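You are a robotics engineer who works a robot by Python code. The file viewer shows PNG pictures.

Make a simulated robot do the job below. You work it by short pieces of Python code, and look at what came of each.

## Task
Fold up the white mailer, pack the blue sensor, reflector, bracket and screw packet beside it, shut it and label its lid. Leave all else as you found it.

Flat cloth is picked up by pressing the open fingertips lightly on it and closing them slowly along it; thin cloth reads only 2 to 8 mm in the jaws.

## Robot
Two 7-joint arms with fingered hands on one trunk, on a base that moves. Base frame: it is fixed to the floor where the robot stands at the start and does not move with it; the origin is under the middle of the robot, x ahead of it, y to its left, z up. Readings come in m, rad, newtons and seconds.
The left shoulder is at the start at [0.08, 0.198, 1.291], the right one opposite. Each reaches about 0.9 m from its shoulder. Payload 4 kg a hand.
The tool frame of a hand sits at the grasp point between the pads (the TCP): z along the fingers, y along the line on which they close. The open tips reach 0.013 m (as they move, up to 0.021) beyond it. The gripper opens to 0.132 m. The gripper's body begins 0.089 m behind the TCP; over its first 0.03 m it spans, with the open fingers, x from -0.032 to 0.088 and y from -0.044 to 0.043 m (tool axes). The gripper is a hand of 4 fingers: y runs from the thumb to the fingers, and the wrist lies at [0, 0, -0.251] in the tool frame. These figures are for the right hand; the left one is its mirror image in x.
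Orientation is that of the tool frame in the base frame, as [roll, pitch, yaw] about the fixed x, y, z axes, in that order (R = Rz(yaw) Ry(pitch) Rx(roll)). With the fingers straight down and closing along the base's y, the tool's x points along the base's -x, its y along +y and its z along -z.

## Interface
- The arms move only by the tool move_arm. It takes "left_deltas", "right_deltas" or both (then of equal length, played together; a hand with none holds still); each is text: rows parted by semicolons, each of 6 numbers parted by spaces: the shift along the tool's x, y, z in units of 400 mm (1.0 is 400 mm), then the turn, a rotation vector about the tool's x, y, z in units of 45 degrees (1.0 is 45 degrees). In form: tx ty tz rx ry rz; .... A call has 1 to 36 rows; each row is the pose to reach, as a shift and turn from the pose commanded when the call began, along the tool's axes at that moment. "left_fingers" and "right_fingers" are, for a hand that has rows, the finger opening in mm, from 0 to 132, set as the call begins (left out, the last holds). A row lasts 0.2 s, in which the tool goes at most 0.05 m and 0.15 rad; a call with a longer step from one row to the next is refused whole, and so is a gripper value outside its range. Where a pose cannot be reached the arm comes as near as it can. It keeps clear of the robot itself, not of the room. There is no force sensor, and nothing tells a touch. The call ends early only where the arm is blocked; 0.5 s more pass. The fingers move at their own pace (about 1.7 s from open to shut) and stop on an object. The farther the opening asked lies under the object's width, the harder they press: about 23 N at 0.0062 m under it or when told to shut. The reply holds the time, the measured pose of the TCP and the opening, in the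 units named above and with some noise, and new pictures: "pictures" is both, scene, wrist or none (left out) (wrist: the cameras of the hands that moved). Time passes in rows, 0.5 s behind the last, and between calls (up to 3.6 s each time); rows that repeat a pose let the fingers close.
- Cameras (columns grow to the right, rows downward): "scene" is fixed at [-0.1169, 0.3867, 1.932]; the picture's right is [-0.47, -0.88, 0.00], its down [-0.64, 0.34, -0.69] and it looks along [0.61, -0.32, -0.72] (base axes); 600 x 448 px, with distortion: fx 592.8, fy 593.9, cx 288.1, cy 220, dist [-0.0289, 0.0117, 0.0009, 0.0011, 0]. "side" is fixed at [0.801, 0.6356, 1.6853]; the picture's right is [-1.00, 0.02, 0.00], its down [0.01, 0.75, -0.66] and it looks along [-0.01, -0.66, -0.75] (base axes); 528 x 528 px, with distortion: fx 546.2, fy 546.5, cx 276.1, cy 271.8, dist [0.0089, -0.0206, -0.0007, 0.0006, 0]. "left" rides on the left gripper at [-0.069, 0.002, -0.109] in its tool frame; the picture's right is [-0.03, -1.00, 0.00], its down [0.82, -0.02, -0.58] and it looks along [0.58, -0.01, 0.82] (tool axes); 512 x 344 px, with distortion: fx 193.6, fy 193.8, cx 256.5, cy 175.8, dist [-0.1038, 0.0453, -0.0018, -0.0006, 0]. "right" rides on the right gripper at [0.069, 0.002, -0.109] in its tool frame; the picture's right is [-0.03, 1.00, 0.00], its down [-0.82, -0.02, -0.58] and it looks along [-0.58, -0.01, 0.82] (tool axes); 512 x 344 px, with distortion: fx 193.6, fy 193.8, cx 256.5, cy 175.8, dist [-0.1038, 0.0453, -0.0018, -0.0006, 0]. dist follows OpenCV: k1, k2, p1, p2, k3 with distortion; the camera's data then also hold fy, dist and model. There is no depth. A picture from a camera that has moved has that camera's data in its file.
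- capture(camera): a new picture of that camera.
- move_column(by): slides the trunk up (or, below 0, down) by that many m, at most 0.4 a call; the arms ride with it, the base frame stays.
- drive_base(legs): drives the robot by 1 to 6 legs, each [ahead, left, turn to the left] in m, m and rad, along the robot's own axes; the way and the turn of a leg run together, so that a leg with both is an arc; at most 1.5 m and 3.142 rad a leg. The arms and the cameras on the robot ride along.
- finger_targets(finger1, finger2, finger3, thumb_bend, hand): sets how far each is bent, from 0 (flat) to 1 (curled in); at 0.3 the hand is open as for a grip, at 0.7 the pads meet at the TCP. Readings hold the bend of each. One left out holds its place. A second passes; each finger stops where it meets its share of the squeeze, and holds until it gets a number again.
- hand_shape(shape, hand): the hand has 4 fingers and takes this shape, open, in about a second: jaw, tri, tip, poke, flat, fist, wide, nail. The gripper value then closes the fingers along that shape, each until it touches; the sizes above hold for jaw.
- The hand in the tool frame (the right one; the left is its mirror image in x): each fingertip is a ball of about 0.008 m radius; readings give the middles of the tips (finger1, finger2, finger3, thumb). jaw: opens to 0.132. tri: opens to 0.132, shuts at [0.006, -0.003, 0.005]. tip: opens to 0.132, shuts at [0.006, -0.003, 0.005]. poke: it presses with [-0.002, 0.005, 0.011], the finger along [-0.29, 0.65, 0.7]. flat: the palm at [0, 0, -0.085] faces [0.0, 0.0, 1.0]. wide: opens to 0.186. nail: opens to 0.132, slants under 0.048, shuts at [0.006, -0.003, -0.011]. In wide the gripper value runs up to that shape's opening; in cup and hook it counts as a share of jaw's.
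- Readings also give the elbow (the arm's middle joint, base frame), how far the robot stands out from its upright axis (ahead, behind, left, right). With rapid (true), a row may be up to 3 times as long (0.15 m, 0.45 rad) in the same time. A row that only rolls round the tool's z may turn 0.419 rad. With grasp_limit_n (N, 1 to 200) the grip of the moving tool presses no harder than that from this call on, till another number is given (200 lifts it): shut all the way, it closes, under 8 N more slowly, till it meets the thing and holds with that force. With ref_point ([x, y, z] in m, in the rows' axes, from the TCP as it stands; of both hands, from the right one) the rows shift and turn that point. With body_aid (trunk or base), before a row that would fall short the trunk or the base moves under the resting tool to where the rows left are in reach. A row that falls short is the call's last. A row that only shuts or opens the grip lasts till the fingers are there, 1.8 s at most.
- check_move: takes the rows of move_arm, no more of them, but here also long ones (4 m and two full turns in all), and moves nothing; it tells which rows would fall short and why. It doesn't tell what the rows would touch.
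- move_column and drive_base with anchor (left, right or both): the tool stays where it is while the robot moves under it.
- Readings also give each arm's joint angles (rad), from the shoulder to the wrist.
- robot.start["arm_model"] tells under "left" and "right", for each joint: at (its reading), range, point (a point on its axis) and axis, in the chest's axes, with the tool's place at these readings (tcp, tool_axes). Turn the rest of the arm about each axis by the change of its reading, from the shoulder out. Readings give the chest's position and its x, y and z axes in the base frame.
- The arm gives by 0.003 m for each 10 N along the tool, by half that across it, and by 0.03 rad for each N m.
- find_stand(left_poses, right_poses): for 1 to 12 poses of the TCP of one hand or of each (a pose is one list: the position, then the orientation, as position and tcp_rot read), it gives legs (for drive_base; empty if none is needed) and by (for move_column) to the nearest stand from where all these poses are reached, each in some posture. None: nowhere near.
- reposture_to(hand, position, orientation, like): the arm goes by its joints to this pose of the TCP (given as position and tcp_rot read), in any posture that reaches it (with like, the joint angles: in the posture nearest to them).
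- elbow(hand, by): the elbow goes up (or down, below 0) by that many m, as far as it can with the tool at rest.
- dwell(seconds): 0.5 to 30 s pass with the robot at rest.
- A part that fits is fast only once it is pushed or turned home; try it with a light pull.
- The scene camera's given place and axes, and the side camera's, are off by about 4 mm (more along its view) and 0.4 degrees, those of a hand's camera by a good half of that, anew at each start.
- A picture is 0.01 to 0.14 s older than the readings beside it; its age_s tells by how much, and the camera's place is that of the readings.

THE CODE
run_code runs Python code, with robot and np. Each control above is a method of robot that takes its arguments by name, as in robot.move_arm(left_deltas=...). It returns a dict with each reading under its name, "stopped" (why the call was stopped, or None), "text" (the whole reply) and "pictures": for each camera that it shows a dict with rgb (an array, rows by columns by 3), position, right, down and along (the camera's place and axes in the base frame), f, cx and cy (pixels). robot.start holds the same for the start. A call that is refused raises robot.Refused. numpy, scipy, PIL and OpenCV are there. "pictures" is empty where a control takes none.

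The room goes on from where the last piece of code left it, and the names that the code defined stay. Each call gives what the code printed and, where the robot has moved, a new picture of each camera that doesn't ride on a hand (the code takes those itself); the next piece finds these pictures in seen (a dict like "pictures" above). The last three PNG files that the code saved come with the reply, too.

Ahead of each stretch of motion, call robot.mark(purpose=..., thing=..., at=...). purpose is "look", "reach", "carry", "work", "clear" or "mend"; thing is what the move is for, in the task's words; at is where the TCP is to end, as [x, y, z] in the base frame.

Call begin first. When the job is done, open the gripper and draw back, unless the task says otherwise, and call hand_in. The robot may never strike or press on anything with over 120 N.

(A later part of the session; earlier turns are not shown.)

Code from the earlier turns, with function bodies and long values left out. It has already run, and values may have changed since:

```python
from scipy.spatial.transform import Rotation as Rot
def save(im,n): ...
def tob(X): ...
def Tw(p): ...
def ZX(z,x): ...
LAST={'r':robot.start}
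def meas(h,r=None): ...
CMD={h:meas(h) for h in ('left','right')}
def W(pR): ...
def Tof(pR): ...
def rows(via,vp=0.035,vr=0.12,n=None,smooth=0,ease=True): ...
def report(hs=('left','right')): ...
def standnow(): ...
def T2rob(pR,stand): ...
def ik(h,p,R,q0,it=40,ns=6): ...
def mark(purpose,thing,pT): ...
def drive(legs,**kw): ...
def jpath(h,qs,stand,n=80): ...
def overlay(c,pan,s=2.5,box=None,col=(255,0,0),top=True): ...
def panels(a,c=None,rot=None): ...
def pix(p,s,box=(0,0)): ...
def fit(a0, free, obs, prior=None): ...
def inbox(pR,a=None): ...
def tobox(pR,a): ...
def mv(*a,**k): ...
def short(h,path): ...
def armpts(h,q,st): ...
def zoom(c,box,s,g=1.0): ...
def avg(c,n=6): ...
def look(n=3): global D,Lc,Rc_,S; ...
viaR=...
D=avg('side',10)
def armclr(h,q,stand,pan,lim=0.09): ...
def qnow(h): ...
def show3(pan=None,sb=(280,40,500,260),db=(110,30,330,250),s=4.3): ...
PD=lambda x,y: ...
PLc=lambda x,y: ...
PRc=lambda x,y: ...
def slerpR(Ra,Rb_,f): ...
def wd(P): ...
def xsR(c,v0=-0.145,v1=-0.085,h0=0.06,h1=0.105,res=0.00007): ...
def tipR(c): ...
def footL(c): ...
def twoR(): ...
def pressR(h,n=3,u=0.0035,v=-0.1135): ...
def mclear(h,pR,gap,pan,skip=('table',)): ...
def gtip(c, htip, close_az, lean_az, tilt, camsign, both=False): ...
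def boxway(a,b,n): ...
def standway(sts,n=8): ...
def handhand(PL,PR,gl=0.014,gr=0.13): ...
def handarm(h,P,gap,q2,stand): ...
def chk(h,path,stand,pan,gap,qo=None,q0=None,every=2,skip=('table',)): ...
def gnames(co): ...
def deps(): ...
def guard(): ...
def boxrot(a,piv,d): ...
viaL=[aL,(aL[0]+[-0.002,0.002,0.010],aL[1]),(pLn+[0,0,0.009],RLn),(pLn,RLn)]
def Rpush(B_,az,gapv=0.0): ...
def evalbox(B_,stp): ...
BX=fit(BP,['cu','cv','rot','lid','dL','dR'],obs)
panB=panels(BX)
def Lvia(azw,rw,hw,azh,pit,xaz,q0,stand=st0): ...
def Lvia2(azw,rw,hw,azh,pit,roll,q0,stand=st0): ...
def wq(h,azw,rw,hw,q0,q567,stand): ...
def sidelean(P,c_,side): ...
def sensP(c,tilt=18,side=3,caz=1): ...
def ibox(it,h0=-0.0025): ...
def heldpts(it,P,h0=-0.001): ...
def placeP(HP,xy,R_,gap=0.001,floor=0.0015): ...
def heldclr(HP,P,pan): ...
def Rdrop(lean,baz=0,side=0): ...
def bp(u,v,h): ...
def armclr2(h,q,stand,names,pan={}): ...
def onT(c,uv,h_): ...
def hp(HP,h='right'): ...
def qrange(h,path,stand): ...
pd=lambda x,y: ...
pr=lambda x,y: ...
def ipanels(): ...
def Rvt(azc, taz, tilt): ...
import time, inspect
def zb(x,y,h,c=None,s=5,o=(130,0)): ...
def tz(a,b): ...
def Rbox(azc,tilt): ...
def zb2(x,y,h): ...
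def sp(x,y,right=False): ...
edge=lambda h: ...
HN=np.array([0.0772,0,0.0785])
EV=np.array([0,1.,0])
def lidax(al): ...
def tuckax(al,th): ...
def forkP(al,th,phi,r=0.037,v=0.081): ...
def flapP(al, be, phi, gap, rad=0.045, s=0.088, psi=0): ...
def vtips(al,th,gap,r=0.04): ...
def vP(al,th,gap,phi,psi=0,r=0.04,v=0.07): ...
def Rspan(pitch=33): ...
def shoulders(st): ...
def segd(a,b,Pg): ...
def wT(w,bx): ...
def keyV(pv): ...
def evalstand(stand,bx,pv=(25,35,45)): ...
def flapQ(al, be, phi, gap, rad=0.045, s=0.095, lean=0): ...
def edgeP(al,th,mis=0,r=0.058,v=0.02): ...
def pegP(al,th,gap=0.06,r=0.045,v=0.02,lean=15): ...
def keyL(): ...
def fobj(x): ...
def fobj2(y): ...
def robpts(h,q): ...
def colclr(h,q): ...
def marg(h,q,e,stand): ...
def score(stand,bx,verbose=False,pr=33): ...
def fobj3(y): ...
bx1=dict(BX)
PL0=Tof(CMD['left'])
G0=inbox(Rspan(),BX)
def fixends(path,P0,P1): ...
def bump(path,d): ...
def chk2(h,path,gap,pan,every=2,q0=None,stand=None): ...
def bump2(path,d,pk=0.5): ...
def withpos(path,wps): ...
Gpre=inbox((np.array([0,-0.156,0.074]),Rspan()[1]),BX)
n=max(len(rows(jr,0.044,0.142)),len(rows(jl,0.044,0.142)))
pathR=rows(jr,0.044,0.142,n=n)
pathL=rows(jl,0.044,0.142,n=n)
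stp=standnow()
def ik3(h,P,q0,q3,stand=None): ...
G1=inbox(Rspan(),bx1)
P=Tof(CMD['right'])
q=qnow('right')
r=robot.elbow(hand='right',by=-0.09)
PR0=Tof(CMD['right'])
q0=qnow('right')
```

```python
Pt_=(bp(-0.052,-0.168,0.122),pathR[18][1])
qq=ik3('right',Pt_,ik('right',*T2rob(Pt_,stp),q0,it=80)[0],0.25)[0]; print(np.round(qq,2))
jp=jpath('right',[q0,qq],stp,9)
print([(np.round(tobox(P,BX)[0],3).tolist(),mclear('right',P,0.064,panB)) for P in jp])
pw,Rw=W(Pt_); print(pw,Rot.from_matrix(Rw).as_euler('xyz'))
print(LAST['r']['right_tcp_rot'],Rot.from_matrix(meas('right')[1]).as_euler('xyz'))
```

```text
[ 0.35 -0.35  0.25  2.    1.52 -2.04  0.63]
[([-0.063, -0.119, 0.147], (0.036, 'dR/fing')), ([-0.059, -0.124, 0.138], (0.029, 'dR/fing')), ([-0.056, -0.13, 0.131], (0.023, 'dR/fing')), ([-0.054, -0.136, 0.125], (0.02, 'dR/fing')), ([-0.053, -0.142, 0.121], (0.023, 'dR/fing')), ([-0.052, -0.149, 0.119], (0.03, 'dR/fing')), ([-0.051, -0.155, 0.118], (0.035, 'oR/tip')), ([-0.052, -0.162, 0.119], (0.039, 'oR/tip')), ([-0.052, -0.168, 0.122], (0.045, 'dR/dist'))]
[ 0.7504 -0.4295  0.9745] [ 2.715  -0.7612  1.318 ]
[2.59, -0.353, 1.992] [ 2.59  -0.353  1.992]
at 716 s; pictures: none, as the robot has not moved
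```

```python
mark('mend','white mailer',Pt_[0])
try:
    r=robot.reposture_to(hand='right',position=[float(v) for v in pw],orientation=[float(v) for v in Rot.from_matrix(Rw).as_euler('xyz')],like=[float(v) for v in qq]); LAST['r']=r
    print(r['stopped'],r['clock'],qnow('right'),[l for l in r['text'].split('\n') if l.split(':')[0] not in robot.start]); CMD['right']=(pw,Rw); report()
except robot.Refused as e: print('refused',e)
look(3); show3(panB)
```

```text
refused it found no way there; nothing moved
at 716 s; pictures: scene, side, a.png, b.png
```

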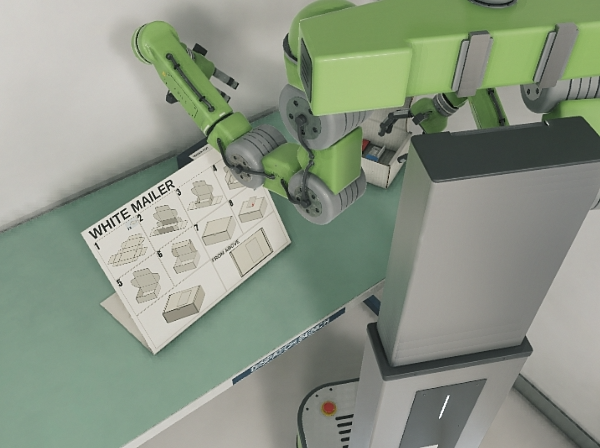

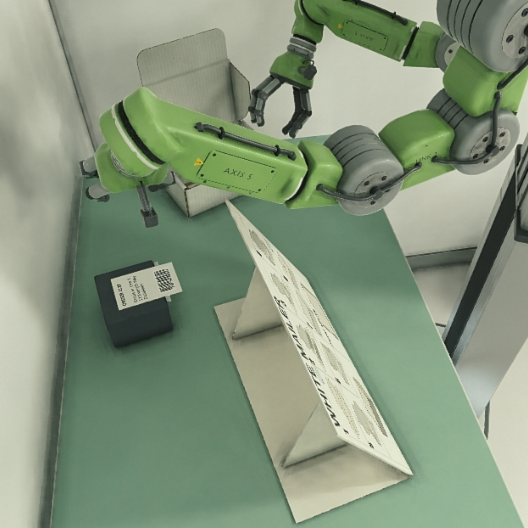

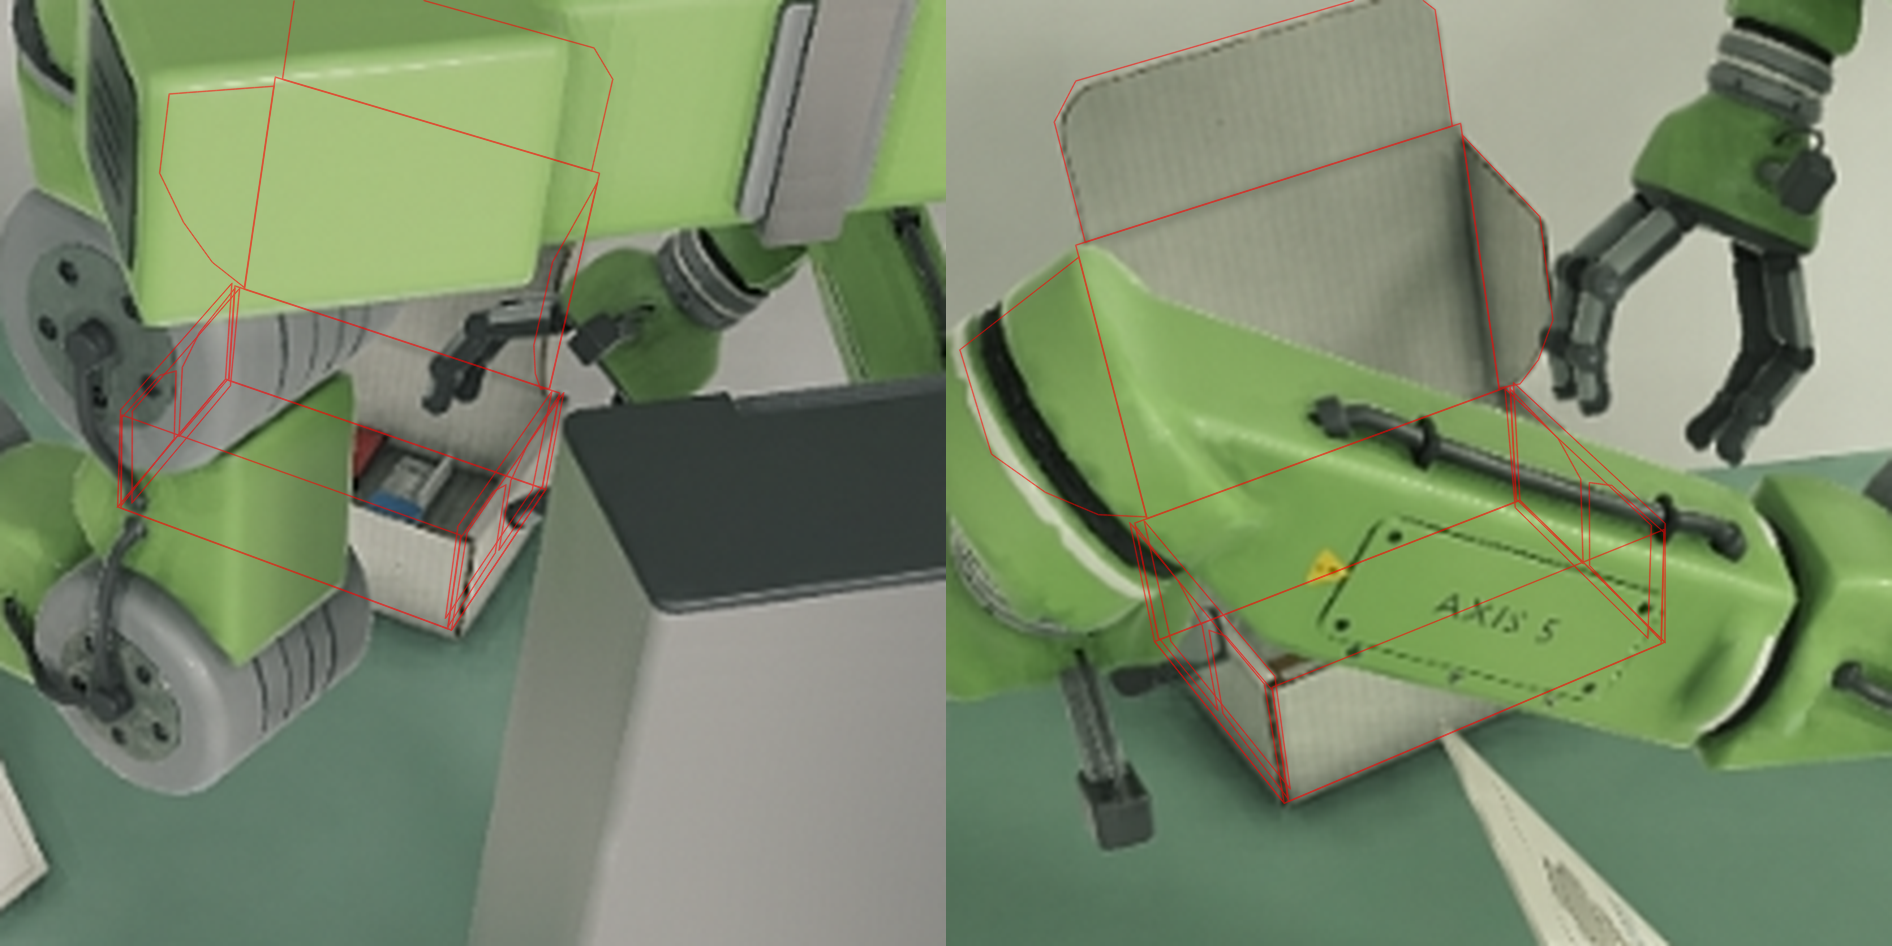

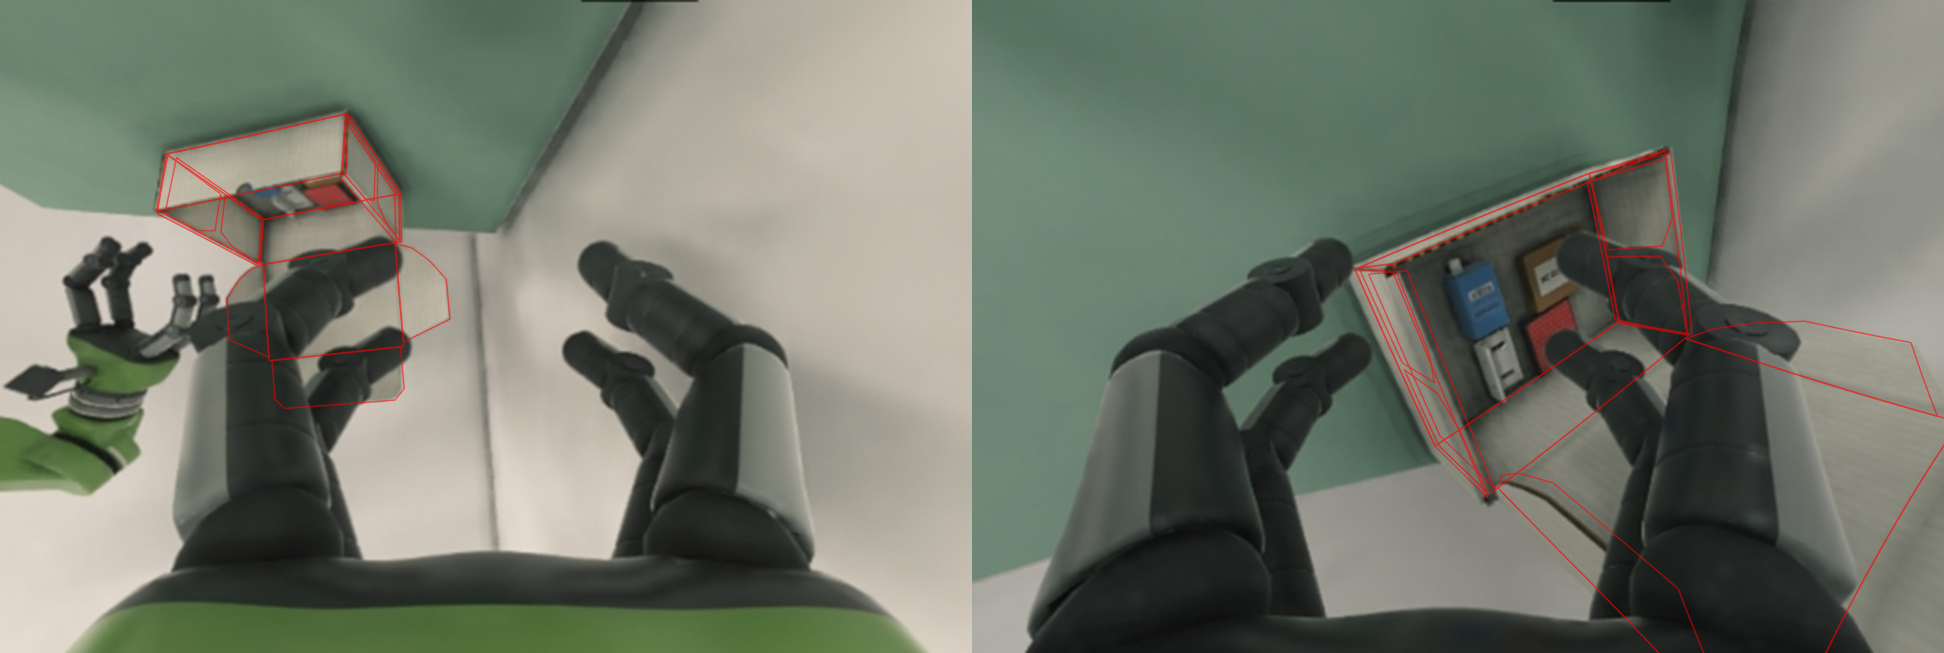

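```python
Rc_=avg('right',6)
save(np.hstack([zoom(Rc_,(240,220,400,344),6),overlay(Rc_,panB,6,(240,220,400,344))]),'a.png')
print(np.round(tobox((tob(Rc_['position']),np.eye(3)),BX)[0],3))
S=avg('scene',6)
save(np.hstack([zoom(S,(385,80,435,150),14),overlay(S,panB,14,(385,80,435,150))]),'b.png')
```

```text
[-0.103 -0.17   0.253]
at 716 s; pictures: a.png, b.png
```

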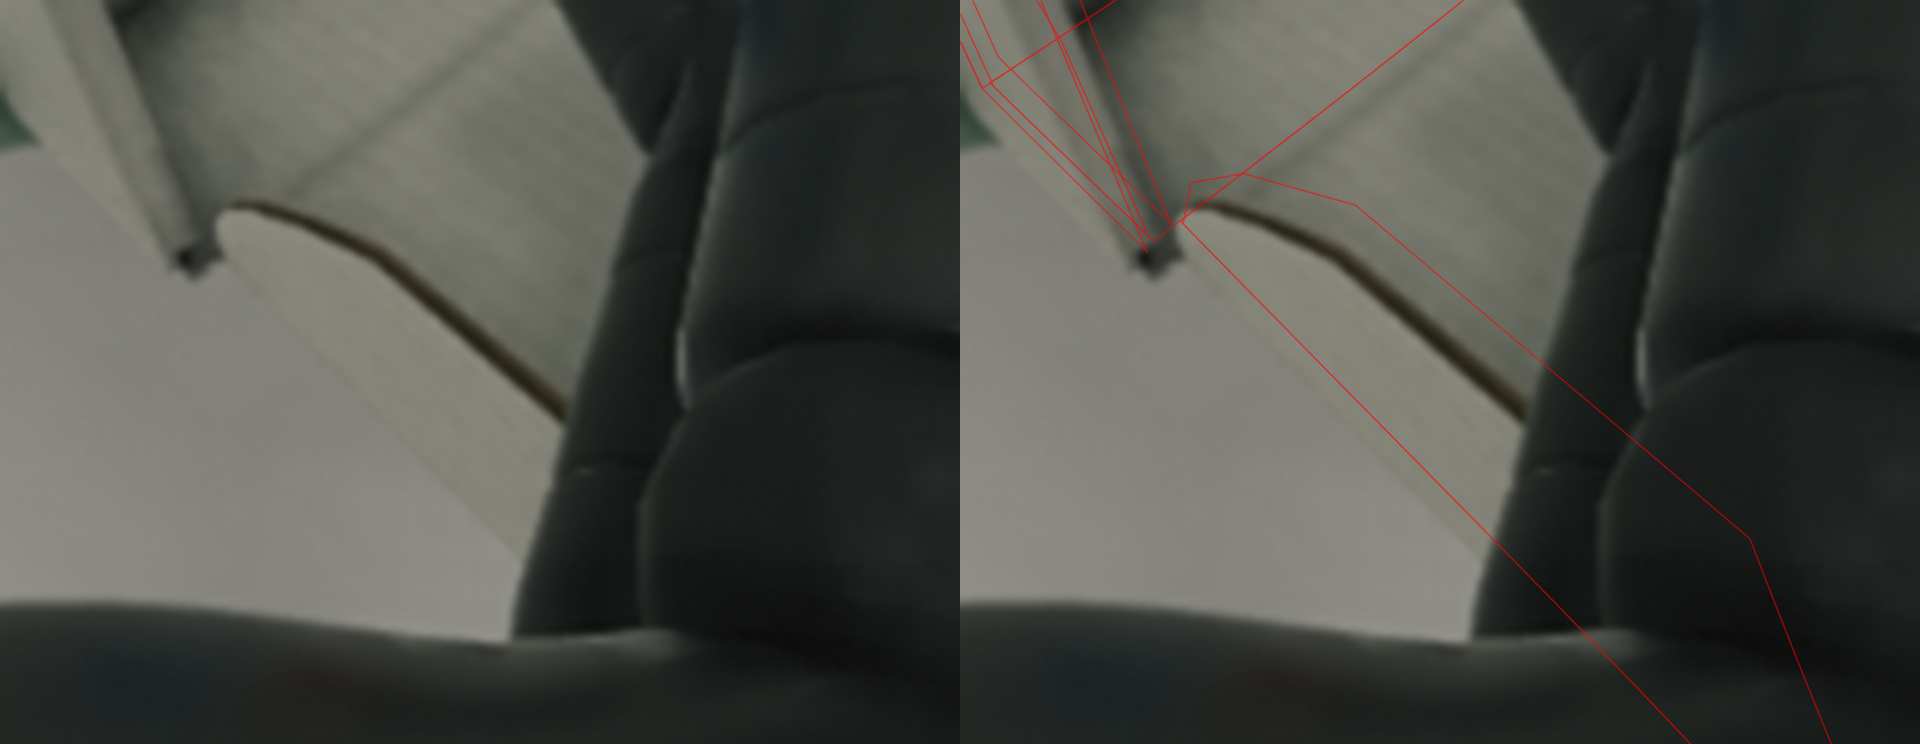

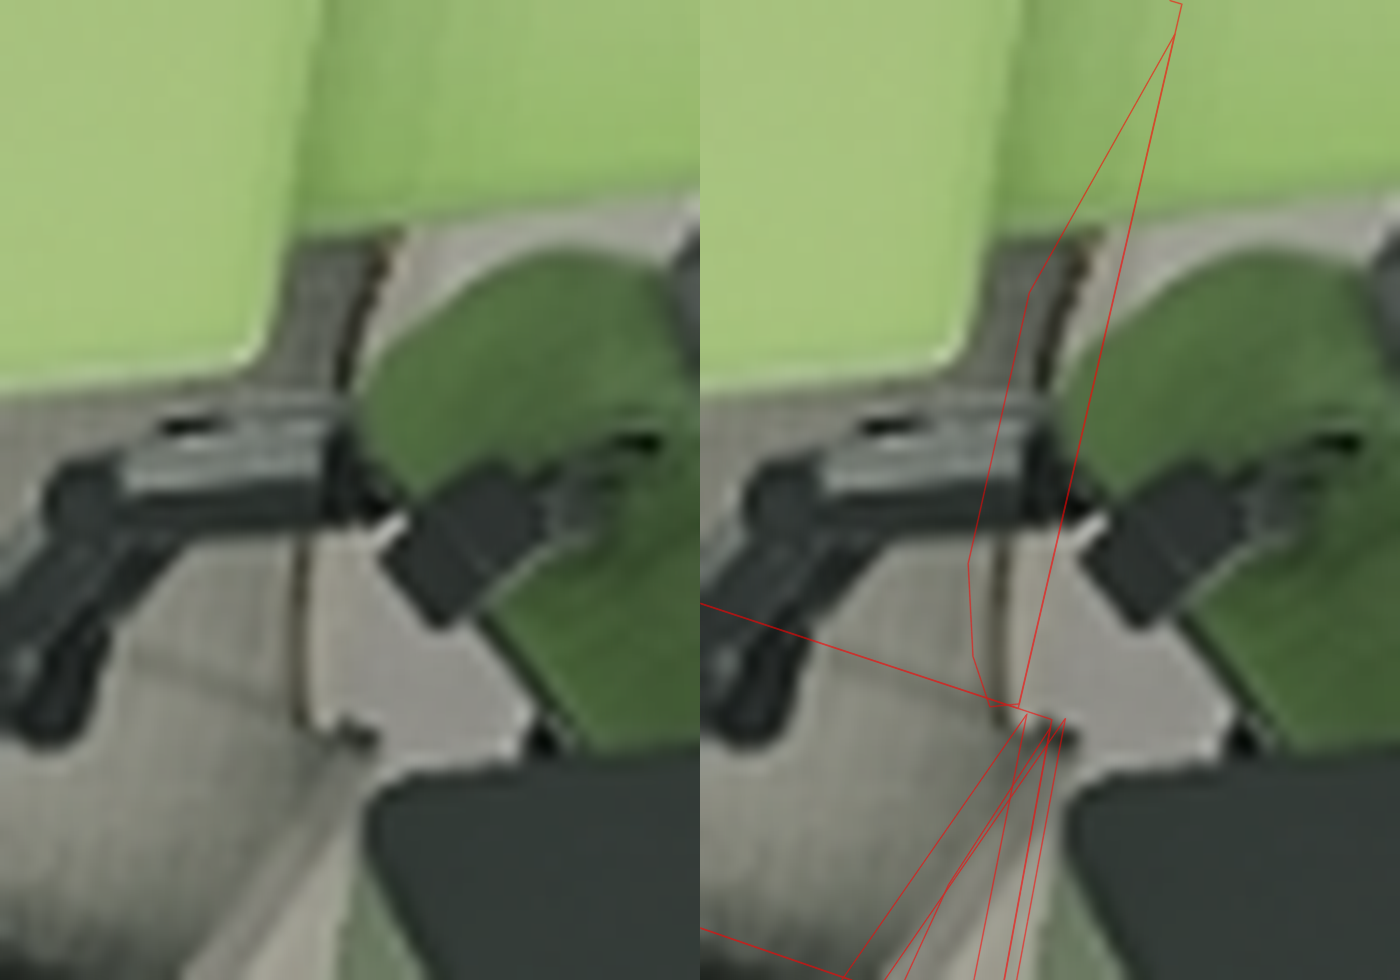

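```python
zr=lambda x,y: pix((x,y),6,(240,220))
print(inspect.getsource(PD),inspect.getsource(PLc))
look(3)
obs=[(Rc_,zr(190,262),'B',(0.156,-0.115)),(Rc_,PRc(1668,150),'F',(-0.156,0.115)),(Rc_,PRc(1391,271),'F',(-0.156,-0.115)),
     (Rc_,zr(380,256),'dR',(0.219,-0.178),(0.274,-0.178)),(Rc_,zr(560,408),'dR',(0.219,-0.178),(0.274,-0.178)),
     (Rc_,zr(525,548),'lid',(0.156,-0.108),(0.304,-0.108)),(Rc_,zr(345,145),'lid',(0.156,-0.108),(0.156,0.108)),
     (Rc_,PRc(1911,341),'dL',(0.274,0.178))][:7]
obs+=[(D,PD(1461,124),'lid',(0.304,-0.108)),(D,PD(1549,310),'dR',(0.219,-0.178),(0.274,-0.178)),(D,PD(1078,246),'lid',(0.304,0.108)),(D,PD(1285,801),'F',(-0.0775,0.115))]
a_=fit(BX,['cu','cv','rot','dR','lid'],obs)
```

```text
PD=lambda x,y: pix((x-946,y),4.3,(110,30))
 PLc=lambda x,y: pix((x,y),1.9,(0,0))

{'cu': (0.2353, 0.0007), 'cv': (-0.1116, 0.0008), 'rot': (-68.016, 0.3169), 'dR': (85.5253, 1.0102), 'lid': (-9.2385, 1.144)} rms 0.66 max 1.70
at 716 s; pictures: none, as the robot has not moved
```

```python
BX.update(a_); panB=panels(BX)
def pinchR(al,vtip,phi=20,nf=0.044,gap=0.045,s=0.091,alh=None):
    # vtip: box v of the upper (leading) front tip's centre
    e1,n=lidax(al); e1h,nh=lidax(al if alh is None else alh); f=np.radians(phi)
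    R_=ZX(EV*np.cos(f)-e1h*np.sin(f),e1h*np.cos(f)+EV*np.sin(f))
    c=HN+s*e1+n*(nf-gap/2-0.008); lead=(R_[:,0]*0.018+R_[:,2]*0.005)[1]
    return c+EV*(vtip-lead),R_
alh=-3
Ppre=inbox(pinchR(-9.2,-0.137,alh=alh)); Pin=inbox(pinchR(-9.2,-0.067,alh=alh))
print(np.round(tobox(Ppre,BX)[0],3),np.round(tobox(Pin,BX)[0],3))
PR0=Tof(CMD['right'])
via=[PR0,(bp(-0.045,-0.145,0.152),slerpR(PR0[1],Ppre[1],0.12)),(bp(0.01,-0.162,0.162),slerpR(PR0[1],Ppre[1],0.5)),(bp(0.07,-0.158,0.168),slerpR(PR0[1],Ppre[1],0.92)),Ppre]
pR2=rows(via,0.04,0.13,smooth=6)
q=qnow('right')
for P in pR2+[Pin]:
    qq,e=ik3('right',P,q,1.38); q,e0=ik('right',*T2rob(P,stp),q)
    print(np.round(tobox(P,BX)[0],3),'q3=1.38:',np.round(qq,2),'%.3f'%e,'| free',np.round(q,1),mclear('right',P,0.05,panB),armclr('right',q,stp,panB,0.12))
print(short('right',pR2))
```

```text
[ 0.078 -0.148  0.17 ] [ 0.078 -0.078  0.17 ]
[-0.059 -0.126  0.146] q3=1.38: [ 0.14 -0.77  1.38  1.16  1.31 -1.97  0.02] 0.000 | free [ 0.1 -0.7  1.2  1.3  1.3 -2.   0.1] (0.03, 'dR/fing') {}
[-0.044 -0.144  0.152] q3=1.38: [ 0.24 -0.76  1.38  1.14  1.41 -2.03  0.07] 0.000 | free [ 0.2 -0.6  1.2  1.3  1.5 -2.1  0.2] (0.02, 'dR/fing') {}
[-0.031 -0.149  0.155] q3=1.38: [ 0.31 -0.73  1.38  1.09  1.48 -2.04  0.12] 0.000 | free [ 0.3 -0.6  1.1  1.3  1.6 -2.2  0.3] (0.014, 'dR/tip') {}
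[-0.018 -0.153  0.157] q3=1.38: [ 0.36 -0.7   1.38  1.03  1.54 -2.04  0.17] 0.000 | free [ 0.4 -0.5  1.   1.3  1.6 -2.2  0.3] (0.013, 'dR/tip') {}
[-0.005 -0.157  0.159] q3=1.38: [ 0.41 -0.68  1.38  0.98  1.59 -2.03  0.22] 0.000 | free [ 0.4 -0.5  1.   1.3  1.7 -2.2  0.4] (0.013, 'dR/tip') {}
[ 0.007 -0.161  0.161] q3=1.38: [ 0.46 -0.65  1.38  0.92  1.64 -2.02  0.27] 0.000 | free [ 0.5 -0.5  1.   1.3  1.7 -2.1  0.5] (0.011, 'dR/tip') {}
[ 0.02  -0.161  0.163] q3=1.38: [ 0.49 -0.63  1.38  0.86  1.67 -1.99  0.32] 0.000 | free [ 0.5 -0.4  0.9  1.3  1.8 -2.1  0.5] (0.015, 'dR/tip') {}
[ 0.033 -0.16   0.164] q3=1.38: [ 0.51 -0.61  1.38  0.81  1.69 -1.94  0.36] 0.000 | free [ 0.5 -0.4  0.9  1.3  1.8 -2.1  0.6] (0.018, 'dR/tip') {}
[ 0.045 -0.16   0.166] q3=1.38: [ 0.53 -0.59  1.38  0.76  1.71 -1.89  0.4 ] 0.000 | free [ 0.5 -0.4  0.8  1.3  1.8 -2.   0.6] (0.021, 'dR/tip') {'wall': 0.118}
[ 0.058 -0.159  0.167] q3=1.38: [ 0.55 -0.57  1.38  0.71  1.73 -1.84  0.44] 0.000 | free [ 0.5 -0.3  0.8  1.3  1.8 -2.   0.7] (0.024, 'dR/tip') {'wall': 0.113}
[ 0.07  -0.156  0.168] q3=1.38: [ 0.55 -0.56  1.38  0.67  1.75 -1.77  0.48] 0.000 | free [ 0.6 -0.3  0.8  1.3  1.8 -1.9  0.7] (0.026, 'dR/tip') {'wall': 0.111}
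[ 0.076 -0.151  0.17 ] q3=1.38: [ 0.55 -0.56  1.38  0.66  1.75 -1.72  0.51] 0.000 | free [ 0.5 -0.3  0.7  1.3  1.8 -1.8  0.8] (0.02, 'dR/tip') {'wall': 0.113}
[ 0.078 -0.148  0.17 ] q3=1.38: [ 0.54 -0.56  1.38  0.65  1.75 -1.69  0.52] 0.000 | free [ 0.5 -0.3  0.7  1.3  1.8 -1.8  0.8] (0.016, 'dR/tip') {'wall': 0.115}
[ 0.078 -0.078  0.17 ] q3=1.38: [ 0.35 -0.48  1.38  0.55  1.66 -1.46  0.48] 0.000 | free [ 0.4 -0.2  0.7  1.3  1.6 -1.6  0.8] (-0.011, 'dR/fing') {}
every row is in reach
at 716 s; pictures: scene, side
```

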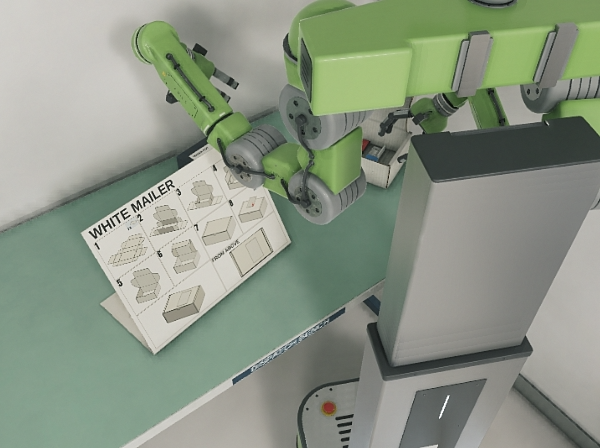

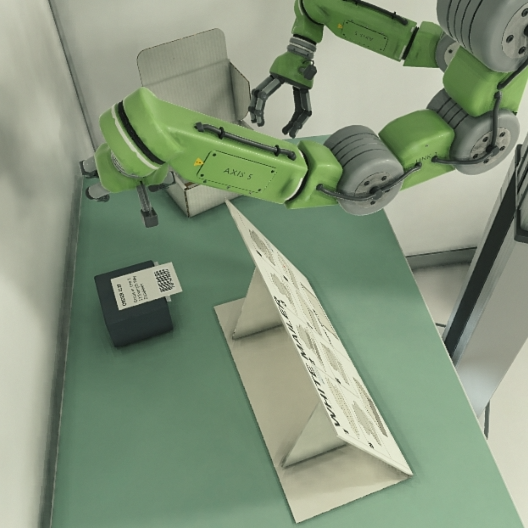

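```python
via=[PR0,(bp(-0.04,-0.149,0.150),slerpR(PR0[1],Ppre[1],0.24)),(bp(0.015,-0.168,0.160),slerpR(PR0[1],Ppre[1],0.6)),(bp(0.072,-0.160,0.168),slerpR(PR0[1],Ppre[1],0.95)),Ppre]
pR2=rows(via,0.04,0.13,smooth=6)
q=qnow('right'); print([ (round(ik3('right',P,q,1.38)[0][1],2),mclear('right',P,0.05,panB)[0]) for P in pR2])
PL0=Tof(CMD['left']); iL=int(np.argmin([np.linalg.norm(P[0]-PL0[0]) for P in pathL]))
pL2=rows([PL0]+pathL[iL+1:],n=len(pR2),vp=0.044,vr=0.14); qs=chk2('left',pL2,0.06,panB,every=4)
mark('reach','white mailer: right dust flap',Pin[0])
r=mv(L=pL2,R=pR2,rf=45)
look(3); show3(panB)
```

```text
[(np.float64(-0.77), 0.032), (np.float64(-0.77), 0.023), (np.float64(-0.77), 0.02), (np.float64(-0.75), 0.016), (np.float64(-0.72), 0.019), (np.float64(-0.7), 0.014), (np.float64(-0.67), 0.019), (np.float64(-0.65), 0.024), (np.float64(-0.62), 0.026), (np.float64(-0.59), 0.028), (np.float64(-0.57), 0.029), (np.float64(-0.56), 0.022), (np.float64(-0.56), 0.016)]
0 [0.399 0.218 0.292] e0.000 [0.6, -0.0, 1.2, 1.0, 1.7, -2.4, -1.9] d0.45 col0.18 {'board': 0.124} (0.088, 'board/fing') {}
4 [0.374 0.153 0.275] e0.000 [0.5, 0.1, 1.1, 0.9, 1.8, -2.5, -1.9] d0.47 col0.19 {'board': 0.118} (0.09, 'board/fing') {}
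8 [0.343 0.094 0.258] e0.000 [0.3, 0.1, 1.1, 0.8, 1.8, -2.6, -2.0] d0.49 col0.20 {'board': 0.123} (0.114, 'board/fing') {}
12 [0.316 0.055 0.247] e0.000 [0.2, 0.1, 1.2, 0.6, 1.7, -2.6, -2.2] d0.50 col0.20 {} (0.139, 'board/fing') {}
TEXT ["left joints allow a turn about the tool's z of: [1.571, -5.061]", "right joints allow a turn about the tool's z of: [2.967, -3.316]", "stopped in row 2 (right hand): the arm was blocked (arm near the robot's body); the commanded pose is now the measured one"]
STOPPED stopped in row 2 (right hand): the arm was blocked (arm near the robot's body); the commanded pose is now the measured one
left T [0.3999 0.2239 0.2941] err mm [ 84.  168.9  47.5] deg [-7.1  1.1 44.8] open 0.0585 q [0.634, -0.056, 1.279, 0.894, 1.663, -2.381, -1.895]
right T [ 0.1028 -0.0952  0.1422] err mm [-24.8 144.5 -28.3] deg [-56.8  -0.4  52.3] open 0.0484 q [0.093, -0.763, 1.363, 1.211, 1.279, -1.974, 0.04]
Traceback (most recent call last):
  File "code594", line 7, in <module>
    r=mv(L=pL2,R=pR2,rf=45)
  File "code44", line 6, in mv
    if r['stopped']: raise Stop(r['stopped'])
                     ^^^^^^^^^^^^^^^^^^^^^^^^
Stop: stopped in row 2 (right hand): the arm was blocked (arm near the robot's body); the commanded pose is now the measured one
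at 717 s; pictures: scene, side
```

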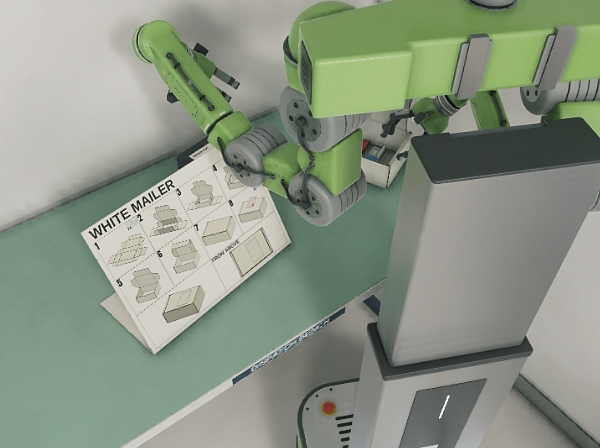

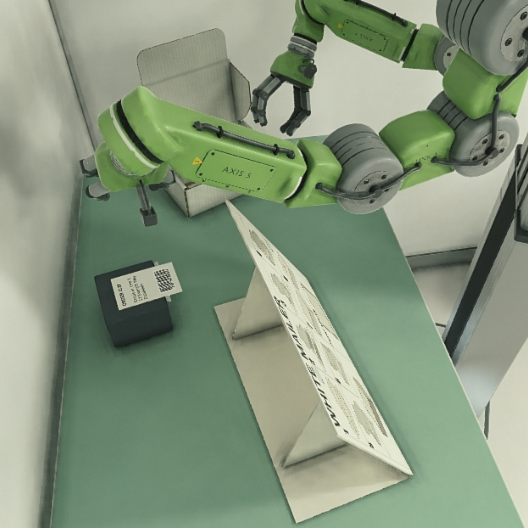

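```python
def colclr(h,q):
    A=robpts(h,q); P=np.vstack([A[i]+(A[i+1]-A[i])*t for i in range(2,6) for t in np.linspace(0,1,4)])
    return float(np.hypot(np.maximum(P[:,0]+0.096,0),np.maximum(np.abs(P[:,1])-0.131,0)).min())
for q in ([0.264,-0.731,1.464,1.339,1.18,-2.663,-1.065],[0.271,-0.749,1.487,1.318,1.148,-2.625,-1.105],[0.08,-0.791,1.41,1.15,1.243,-1.92,-0.014],[0.093,-0.763,1.363,1.211,1.279,-1.974,0.04]): print(round(colclr('right',np.array(q)),4))
stp=standnow(); G0=inbox(Rspan(),BX); Gpre=inbox((np.array([0,-0.156,0.074]),Rspan()[1]),BX)
for du,dv in ((0,0),(-0.04,0.02),(-0.06,0.03),(-0.06,0.0)):
    st=(stp[0]+du,stp[1]+dv,stp[2],stp[3]); o=[]
    for nm,P in (('now',Tof(CMD['right'])),('p2',pR2[2]),('p5',pR2[5]),('Ppre',Ppre),('Gpre',Gpre),('G0',G0),('G1',G1)):
        q=ik('right',*T2rob(P,st),qnow('right'),it=80)[0]
        o.append((nm,[round(colclr('right',ik3('right',P,q,q3,st)[0]),3) for q3 in (0.5,0.9,1.25)],round(float(np.linalg.norm(robpts('right',q)[5]-robpts('right',q)[1])),2)))
    print(du,dv,o)
    q=np.array([0.2,0.3,1.2,0.5,1.8,-2.5,-1.5]); o=[]
    for nm,P in keyL():
        q,e=ik('left',*T2rob(inbox(P,bx1),st),q,it=70,ns=15); o.append((nm,round(e,3),round(float(np.linalg.norm(robpts('left',q)[5]-robpts('left',q)[1])),2),round(float(q[5]),1),round(colclr('left',q),2),armclr('left',q,st,{},0.12)))
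    print('    L',o)
```

```text
0.0753
0.0729
0.0786
0.0802
0 0 [('now', [0.145, 0.112, 0.088], 0.38), ('p2', [0.14, 0.106, 0.08], 0.39), ('p5', [0.145, 0.112, 0.088], 0.42), ('Ppre', [0.155, 0.125, 0.105], 0.46), ('Gpre', [0.115, 0.087, 0.067], 0.44), ('G0', [0.127, 0.1, 0.082], 0.47), ('G1', [0.151, 0.125, 0.11], 0.5)]
    L [('flap-8', np.float64(0.0), 0.53, -2.4, 0.23, {}), ('flap60', np.float64(0.0), 0.48, -2.5, 0.18, {'board': 0.114}), ('flap125', np.float64(0.0), 0.49, -2.4, 0.19, {}), ('edge-10/0', np.float64(0.0), 0.49, -2.6, 0.21, {}), ('edge-10/100', np.float64(0.0), 0.36, -1.4, 0.18, {}), ('edge30/55', np.float64(0.0), 0.32, -1.8, 0.19, {}), ('peg18/53', np.float64(0.0), 0.4, -2.6, 0.17, {}), ('peg62/105', np.float64(0.0), 0.38, -2.2, 0.18, {})]
-0.04 0.02 [('now', [0.166, 0.134, 0.11], 0.42), ('p2', [0.161, 0.128, 0.103], 0.42), ('p5', [0.165, 0.133, 0.11], 0.45), ('Ppre', [0.175, 0.147, 0.129], 0.49), ('Gpre', [0.135, 0.106, 0.087], 0.47), ('G0', [0.149, 0.123, 0.108], 0.5), ('G1', [0.171, 0.147, 0.138], 0.53)]
    L [('flap-8', np.float64(0.0), 0.57, -2.3, 0.27, {}), ('flap60', np.float64(0.0), 0.52, -2.5, 0.22, {'board': 0.116}), ('flap125', np.float64(0.0), 0.53, -2.3, 0.23, {}), ('edge-10/0', np.float64(0.0), 0.52, -2.5, 0.24, {}), ('edge-10/100', np.float64(0.0), 0.38, -1.3, 0.18, {}), ('edge30/55', np.float64(0.0), 0.33, -1.7, 0.19, {}), ('peg18/53', np.float64(0.0), 0.43, -2.6, 0.18, {}), ('peg62/105', np.float64(0.0), 0.41, -2.2, 0.17, {})]
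-0.06 0.03 [('now', [0.176, 0.145, 0.122], 0.44), ('p2', [0.172, 0.14, 0.116], 0.44), ('p5', [0.176, 0.145, 0.123], 0.47), ('Ppre', [0.185, 0.159, 0.144], 0.51), ('Gpre', [0.146, 0.117, 0.099], 0.48), ('G0', [0.161, 0.136, 0.123], 0.51), ('G1', [0.183, 0.161, 0.158], 0.54)]
    L [('flap-8', np.float64(0.0), 0.59, -2.3, 0.29, {}), ('flap60', np.float64(0.0), 0.54, -2.4, 0.24, {'board': 0.118}), ('flap125', np.float64(0.0), 0.56, -2.3, 0.24, {}), ('edge-10/0', np.float64(0.0), 0.54, -2.5, 0.25, {}), ('edge-10/100', np.float64(0.0), 0.39, -1.3, 0.18, {}), ('edge30/55', np.float64(0.0), 0.34, -1.6, 0.19, {}), ('peg18/53', np.float64(0.0), 0.45, -2.6, 0.19, {}), ('peg62/105', np.float64(0.0), 0.42, -2.2, 0.17, {})]
-0.06 0.0 [('now', [0.17, 0.139, 0.116], 0.42), ('p2', [0.163, 0.131, 0.106], 0.42), ('p5', [0.164, 0.132, 0.109], 0.45), ('Ppre', [0.172, 0.144, 0.126], 0.49), ('Gpre', [0.135, 0.106, 0.087], 0.47), ('G0', [0.152, 0.127, 0.112], 0.5), ('G1', [0.169, 0.145, 0.135], 0.52)]
    L [('flap-8', np.float64(0.0), 0.58, -2.3, 0.27, {}), ('flap60', np.float64(0.0), 0.53, -2.5, 0.22, {}), ('flap125', np.float64(0.0), 0.54, -2.4, 0.23, {}), ('edge-10/0', np.float64(0.0), 0.52, -2.6, 0.24, {}), ('edge-10/100', np.float64(0.0), 0.37, -1.3, 0.17, {}), ('edge30/55', np.float64(0.0), 0.31, -1.6, 0.19, {}), ('peg18/53', np.float64(0.0), 0.42, -2.6, 0.18, {}), ('peg62/105', np.float64(0.0), 0.4, -2.2, 0.17, {})]
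at 717 s; pictures: none, as the robot has not moved
```

```python
st=(stp[0]-0.055,stp[1]+0.029,stp[2],stp[3])
q,e=ik('left',*T2rob(Tof(CMD['left']),st),qnow('left')); print(marg('left',q,e,st))
assert min([1]+list(armclr('left',q,st,panB,0.13).values()))>0.1
mark('mend','white mailer: right dust flap',Tof(CMD['right'])[0])
r=drive([[-0.062,0,0]],anchor='both')
stp=standnow()
PR0=Tof(CMD['right'])
via=[PR0,(bp(-0.04,-0.149,0.150),slerpR(PR0[1],Ppre[1],0.2)),(bp(0.015,-0.168,0.160),slerpR(PR0[1],Ppre[1],0.58)),(bp(0.072,-0.160,0.168),slerpR(PR0[1],Ppre[1],0.95)),Ppre]
pR2=rows(via,0.04,0.13,smooth=6)
q=qnow('right'); print([ (round(colclr('right',ik3('right',P,q,q[2]+0.05)[0]),3),mclear('right',P,0.048,panB)[0]) for P in pR2])
PL0=Tof(CMD['left']); iL=int(np.argmin([np.linalg.norm(P[0]-PL0[0]) for P in pathL]))
pL2=rows([PL0]+pathL[iL+1:],n=len(pR2),vp=0.044,vr=0.14); qs=chk2('left',pL2,0.06,panB,every=4)
```

```text
(np.float64(0.12259859802969375), 'e0.000 [0.6, 0.2, 1.0, 0.8, 1.5, -2.2, -2.0] d0.50 col0.23 {}')
None 718.9 [ -0.304   0.216 -27.832   1.397] [0.675, 0.275, 0.518, 0.286]
left T [0.3996 0.224  0.2936] err mm [0. 0. 0.] deg [0. 0. 0.] open 0.0585 q [0.557, 0.204, 1.084, 0.78, 1.534, -2.239, -1.977]
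right T [ 0.1033 -0.0944  0.1413] err mm [0. 0. 0.] deg [0. 0. 0.] open 0.0448 q [0.077, -0.48, 1.297, 0.986, 1.265, -1.951, 0.038]
[(0.11, 0.029), (0.107, 0.02), (0.108, 0.018), (0.111, 0.017), (0.115, 0.016), (0.118, 0.018), (0.122, 0.023), (0.127, 0.025), (0.131, 0.027), (0.135, 0.029), (0.137, 0.023), (0.138, 0.016)]
0 [0.397 0.215 0.292] e0.000 [0.5, 0.2, 1.0, 0.8, 1.6, -2.3, -2.0] d0.50 col0.23 {} (0.087, 'board/fing') {}
4 [0.371 0.146 0.273] e0.000 [0.4, 0.4, 0.9, 0.8, 1.6, -2.4, -2.0] d0.53 col0.25 {'board': 0.127} (0.092, 'board/fing') {}
8 [0.336 0.082 0.255] e0.000 [0.2, 0.5, 0.8, 0.7, 1.7, -2.5, -2.1] d0.55 col0.26 {'board': 0.129} (0.121, 'board/fing') {}
11 [0.316 0.055 0.247] e0.000 [0.2, 0.5, 0.8, 0.7, 1.7, -2.5, -2.2] d0.56 col0.27 {} (0.139, 'board/fing') {}
at 719 s; pictures: scene, side
```

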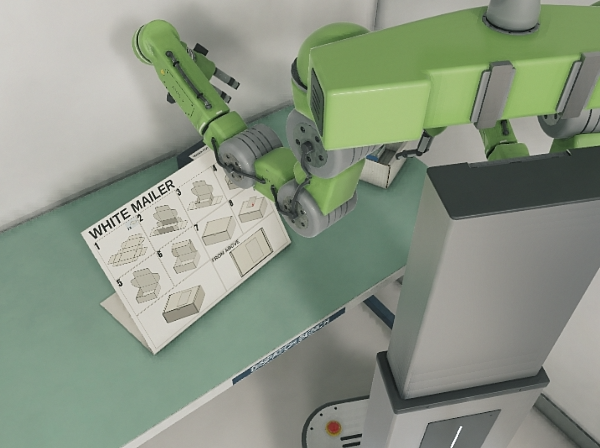

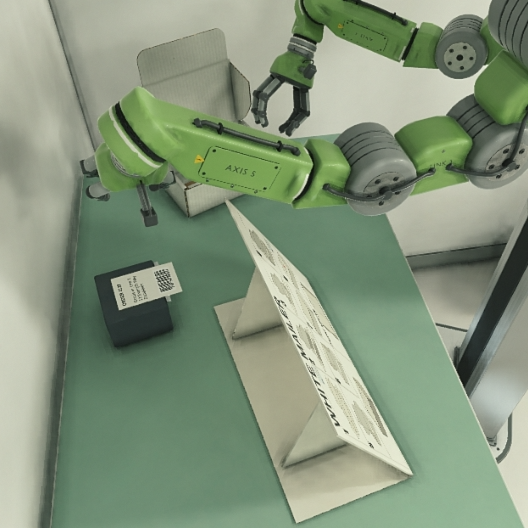

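```python
mark('reach','white mailer: right dust flap',Pin[0])
r=mv(L=pL2,R=pR2)
look(3); show3(panB)
```

```text
TEXT ["left joints allow a turn about the tool's z of: [1.047, -5.411]", "right joints allow a turn about the tool's z of: [2.618, -3.84]"]
rows 12 clock 721.7
left T [0.315  0.0548 0.2465] err mm [-0.9 -0.2 -0.1] deg [ 0.1 -0.3  0.2] open 0.0585 q [0.178, 0.454, 0.89, 0.553, 1.621, -2.48, -2.26]
right T [ 0.1264 -0.2393  0.1702] err mm [-1.2  0.4 -0.3] deg [-0.1  0.  -0.1] open 0.0448 q [0.469, -0.295, 1.21, 0.604, 1.709, -1.616, 0.557]
at 722 s; pictures: scene, side, a.png, b.png
```

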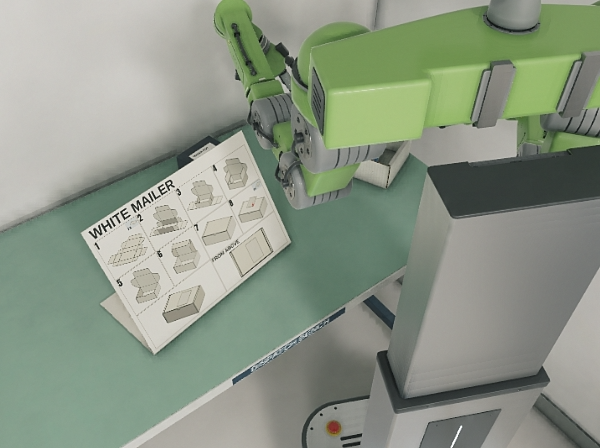

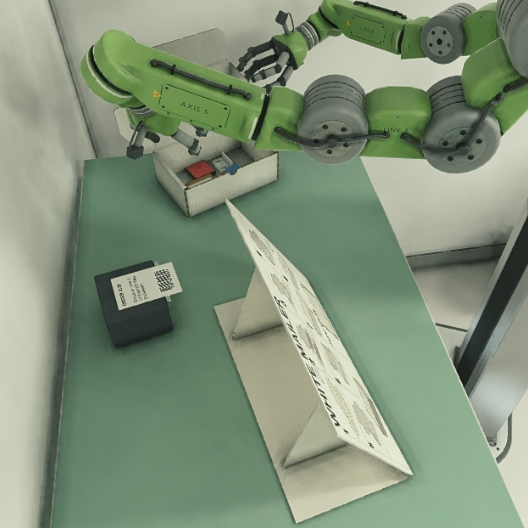

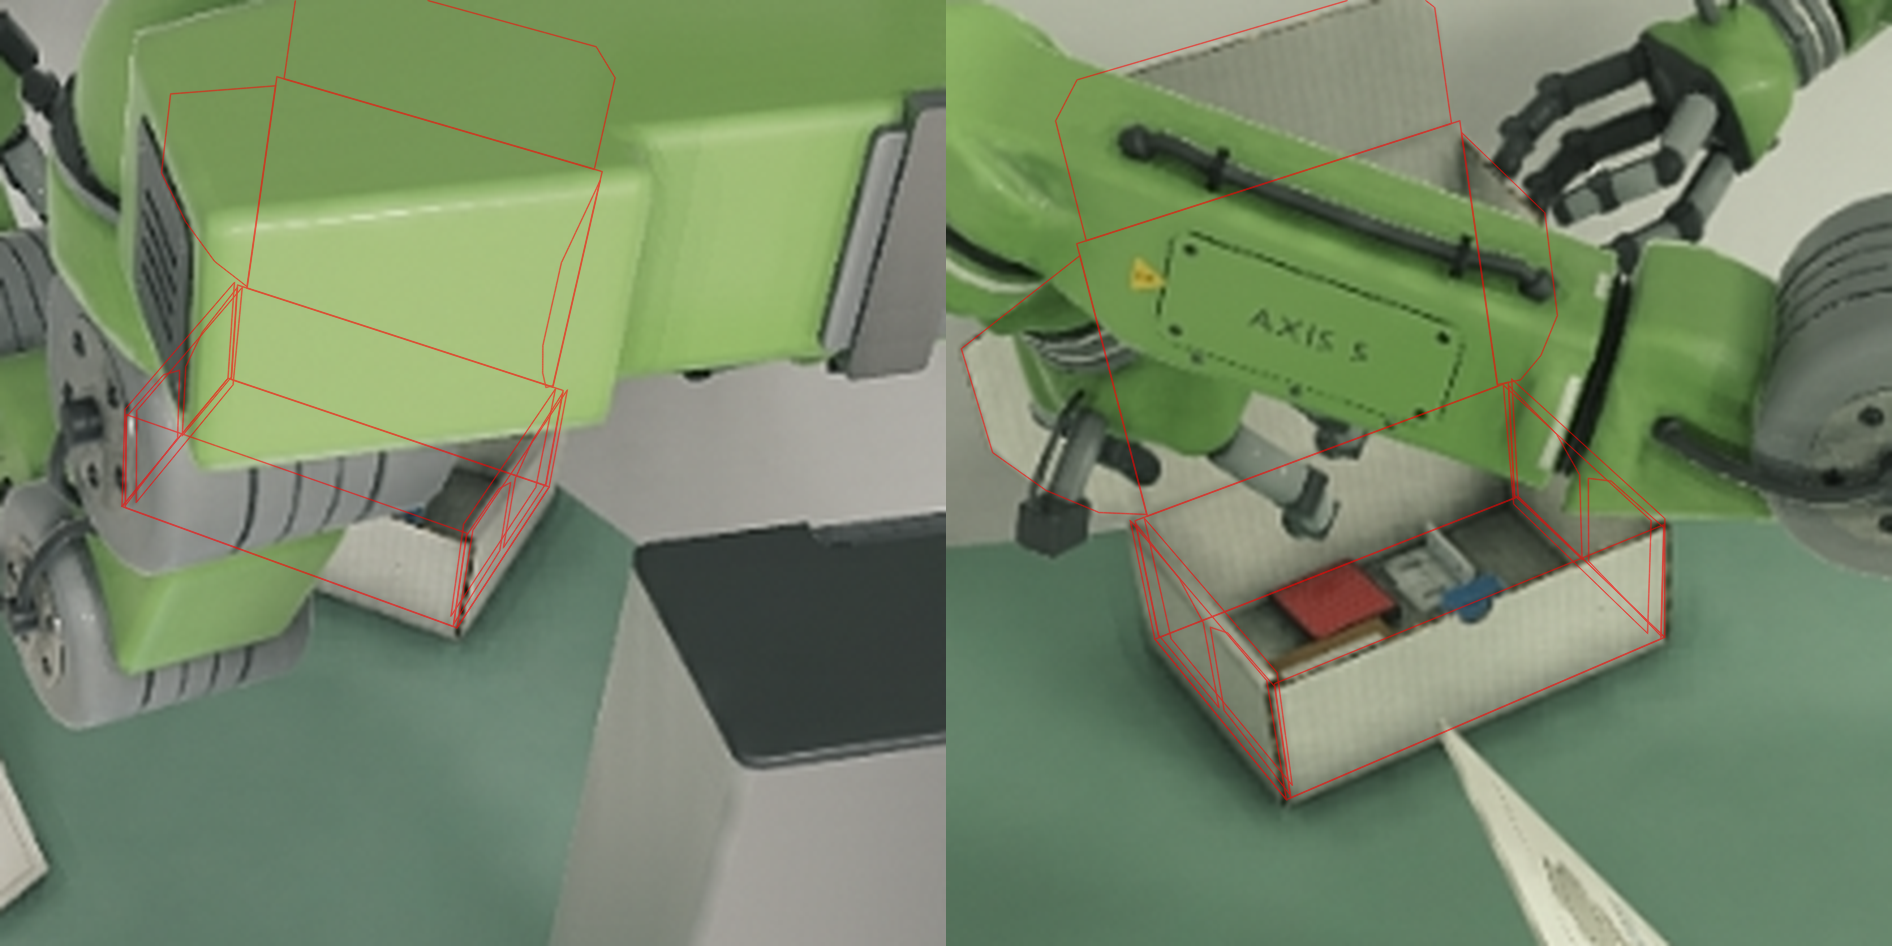

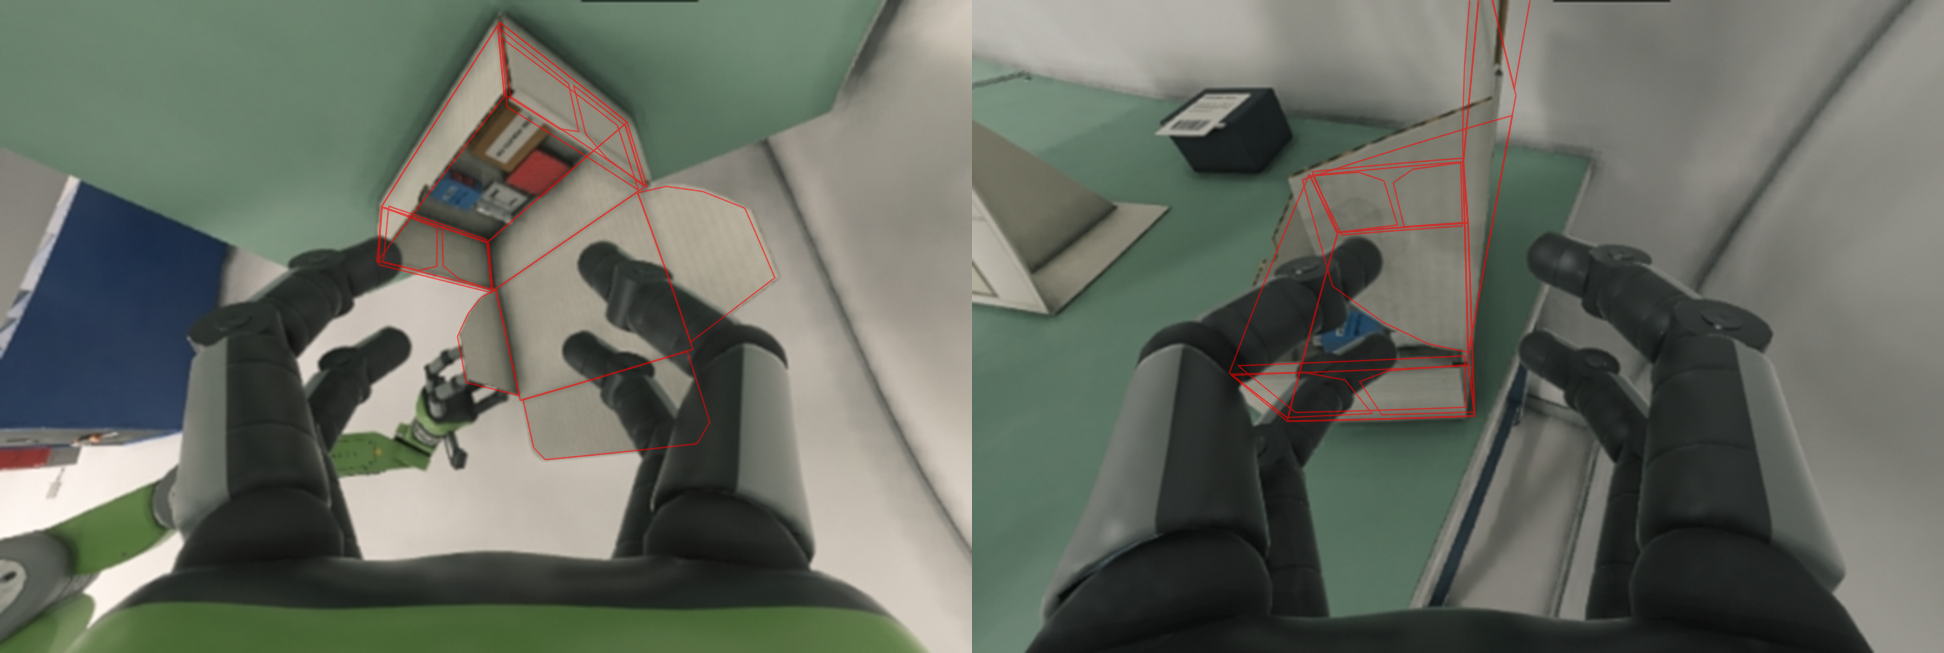

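```python
PR0=Tof(CMD['right'])
mark('work','white mailer: right dust flap',Pin[0])
r=mv(R=rows([PR0,Pin],0.014,0.1))
look(3); show3(panB)
```

```text
TEXT ["right joints allow a turn about the tool's z of: [2.618, -3.665]"]
rows 7 clock 723.5
right T [ 0.1916 -0.2137  0.1709] err mm [-0.9 -0.2  0.4] deg [ 0.   0.  -0.1] open 0.0446 q [0.309, -0.183, 1.134, 0.567, 1.625, -1.421, 0.539]
at 724 s; pictures: scene, side, a.png, b.png
```

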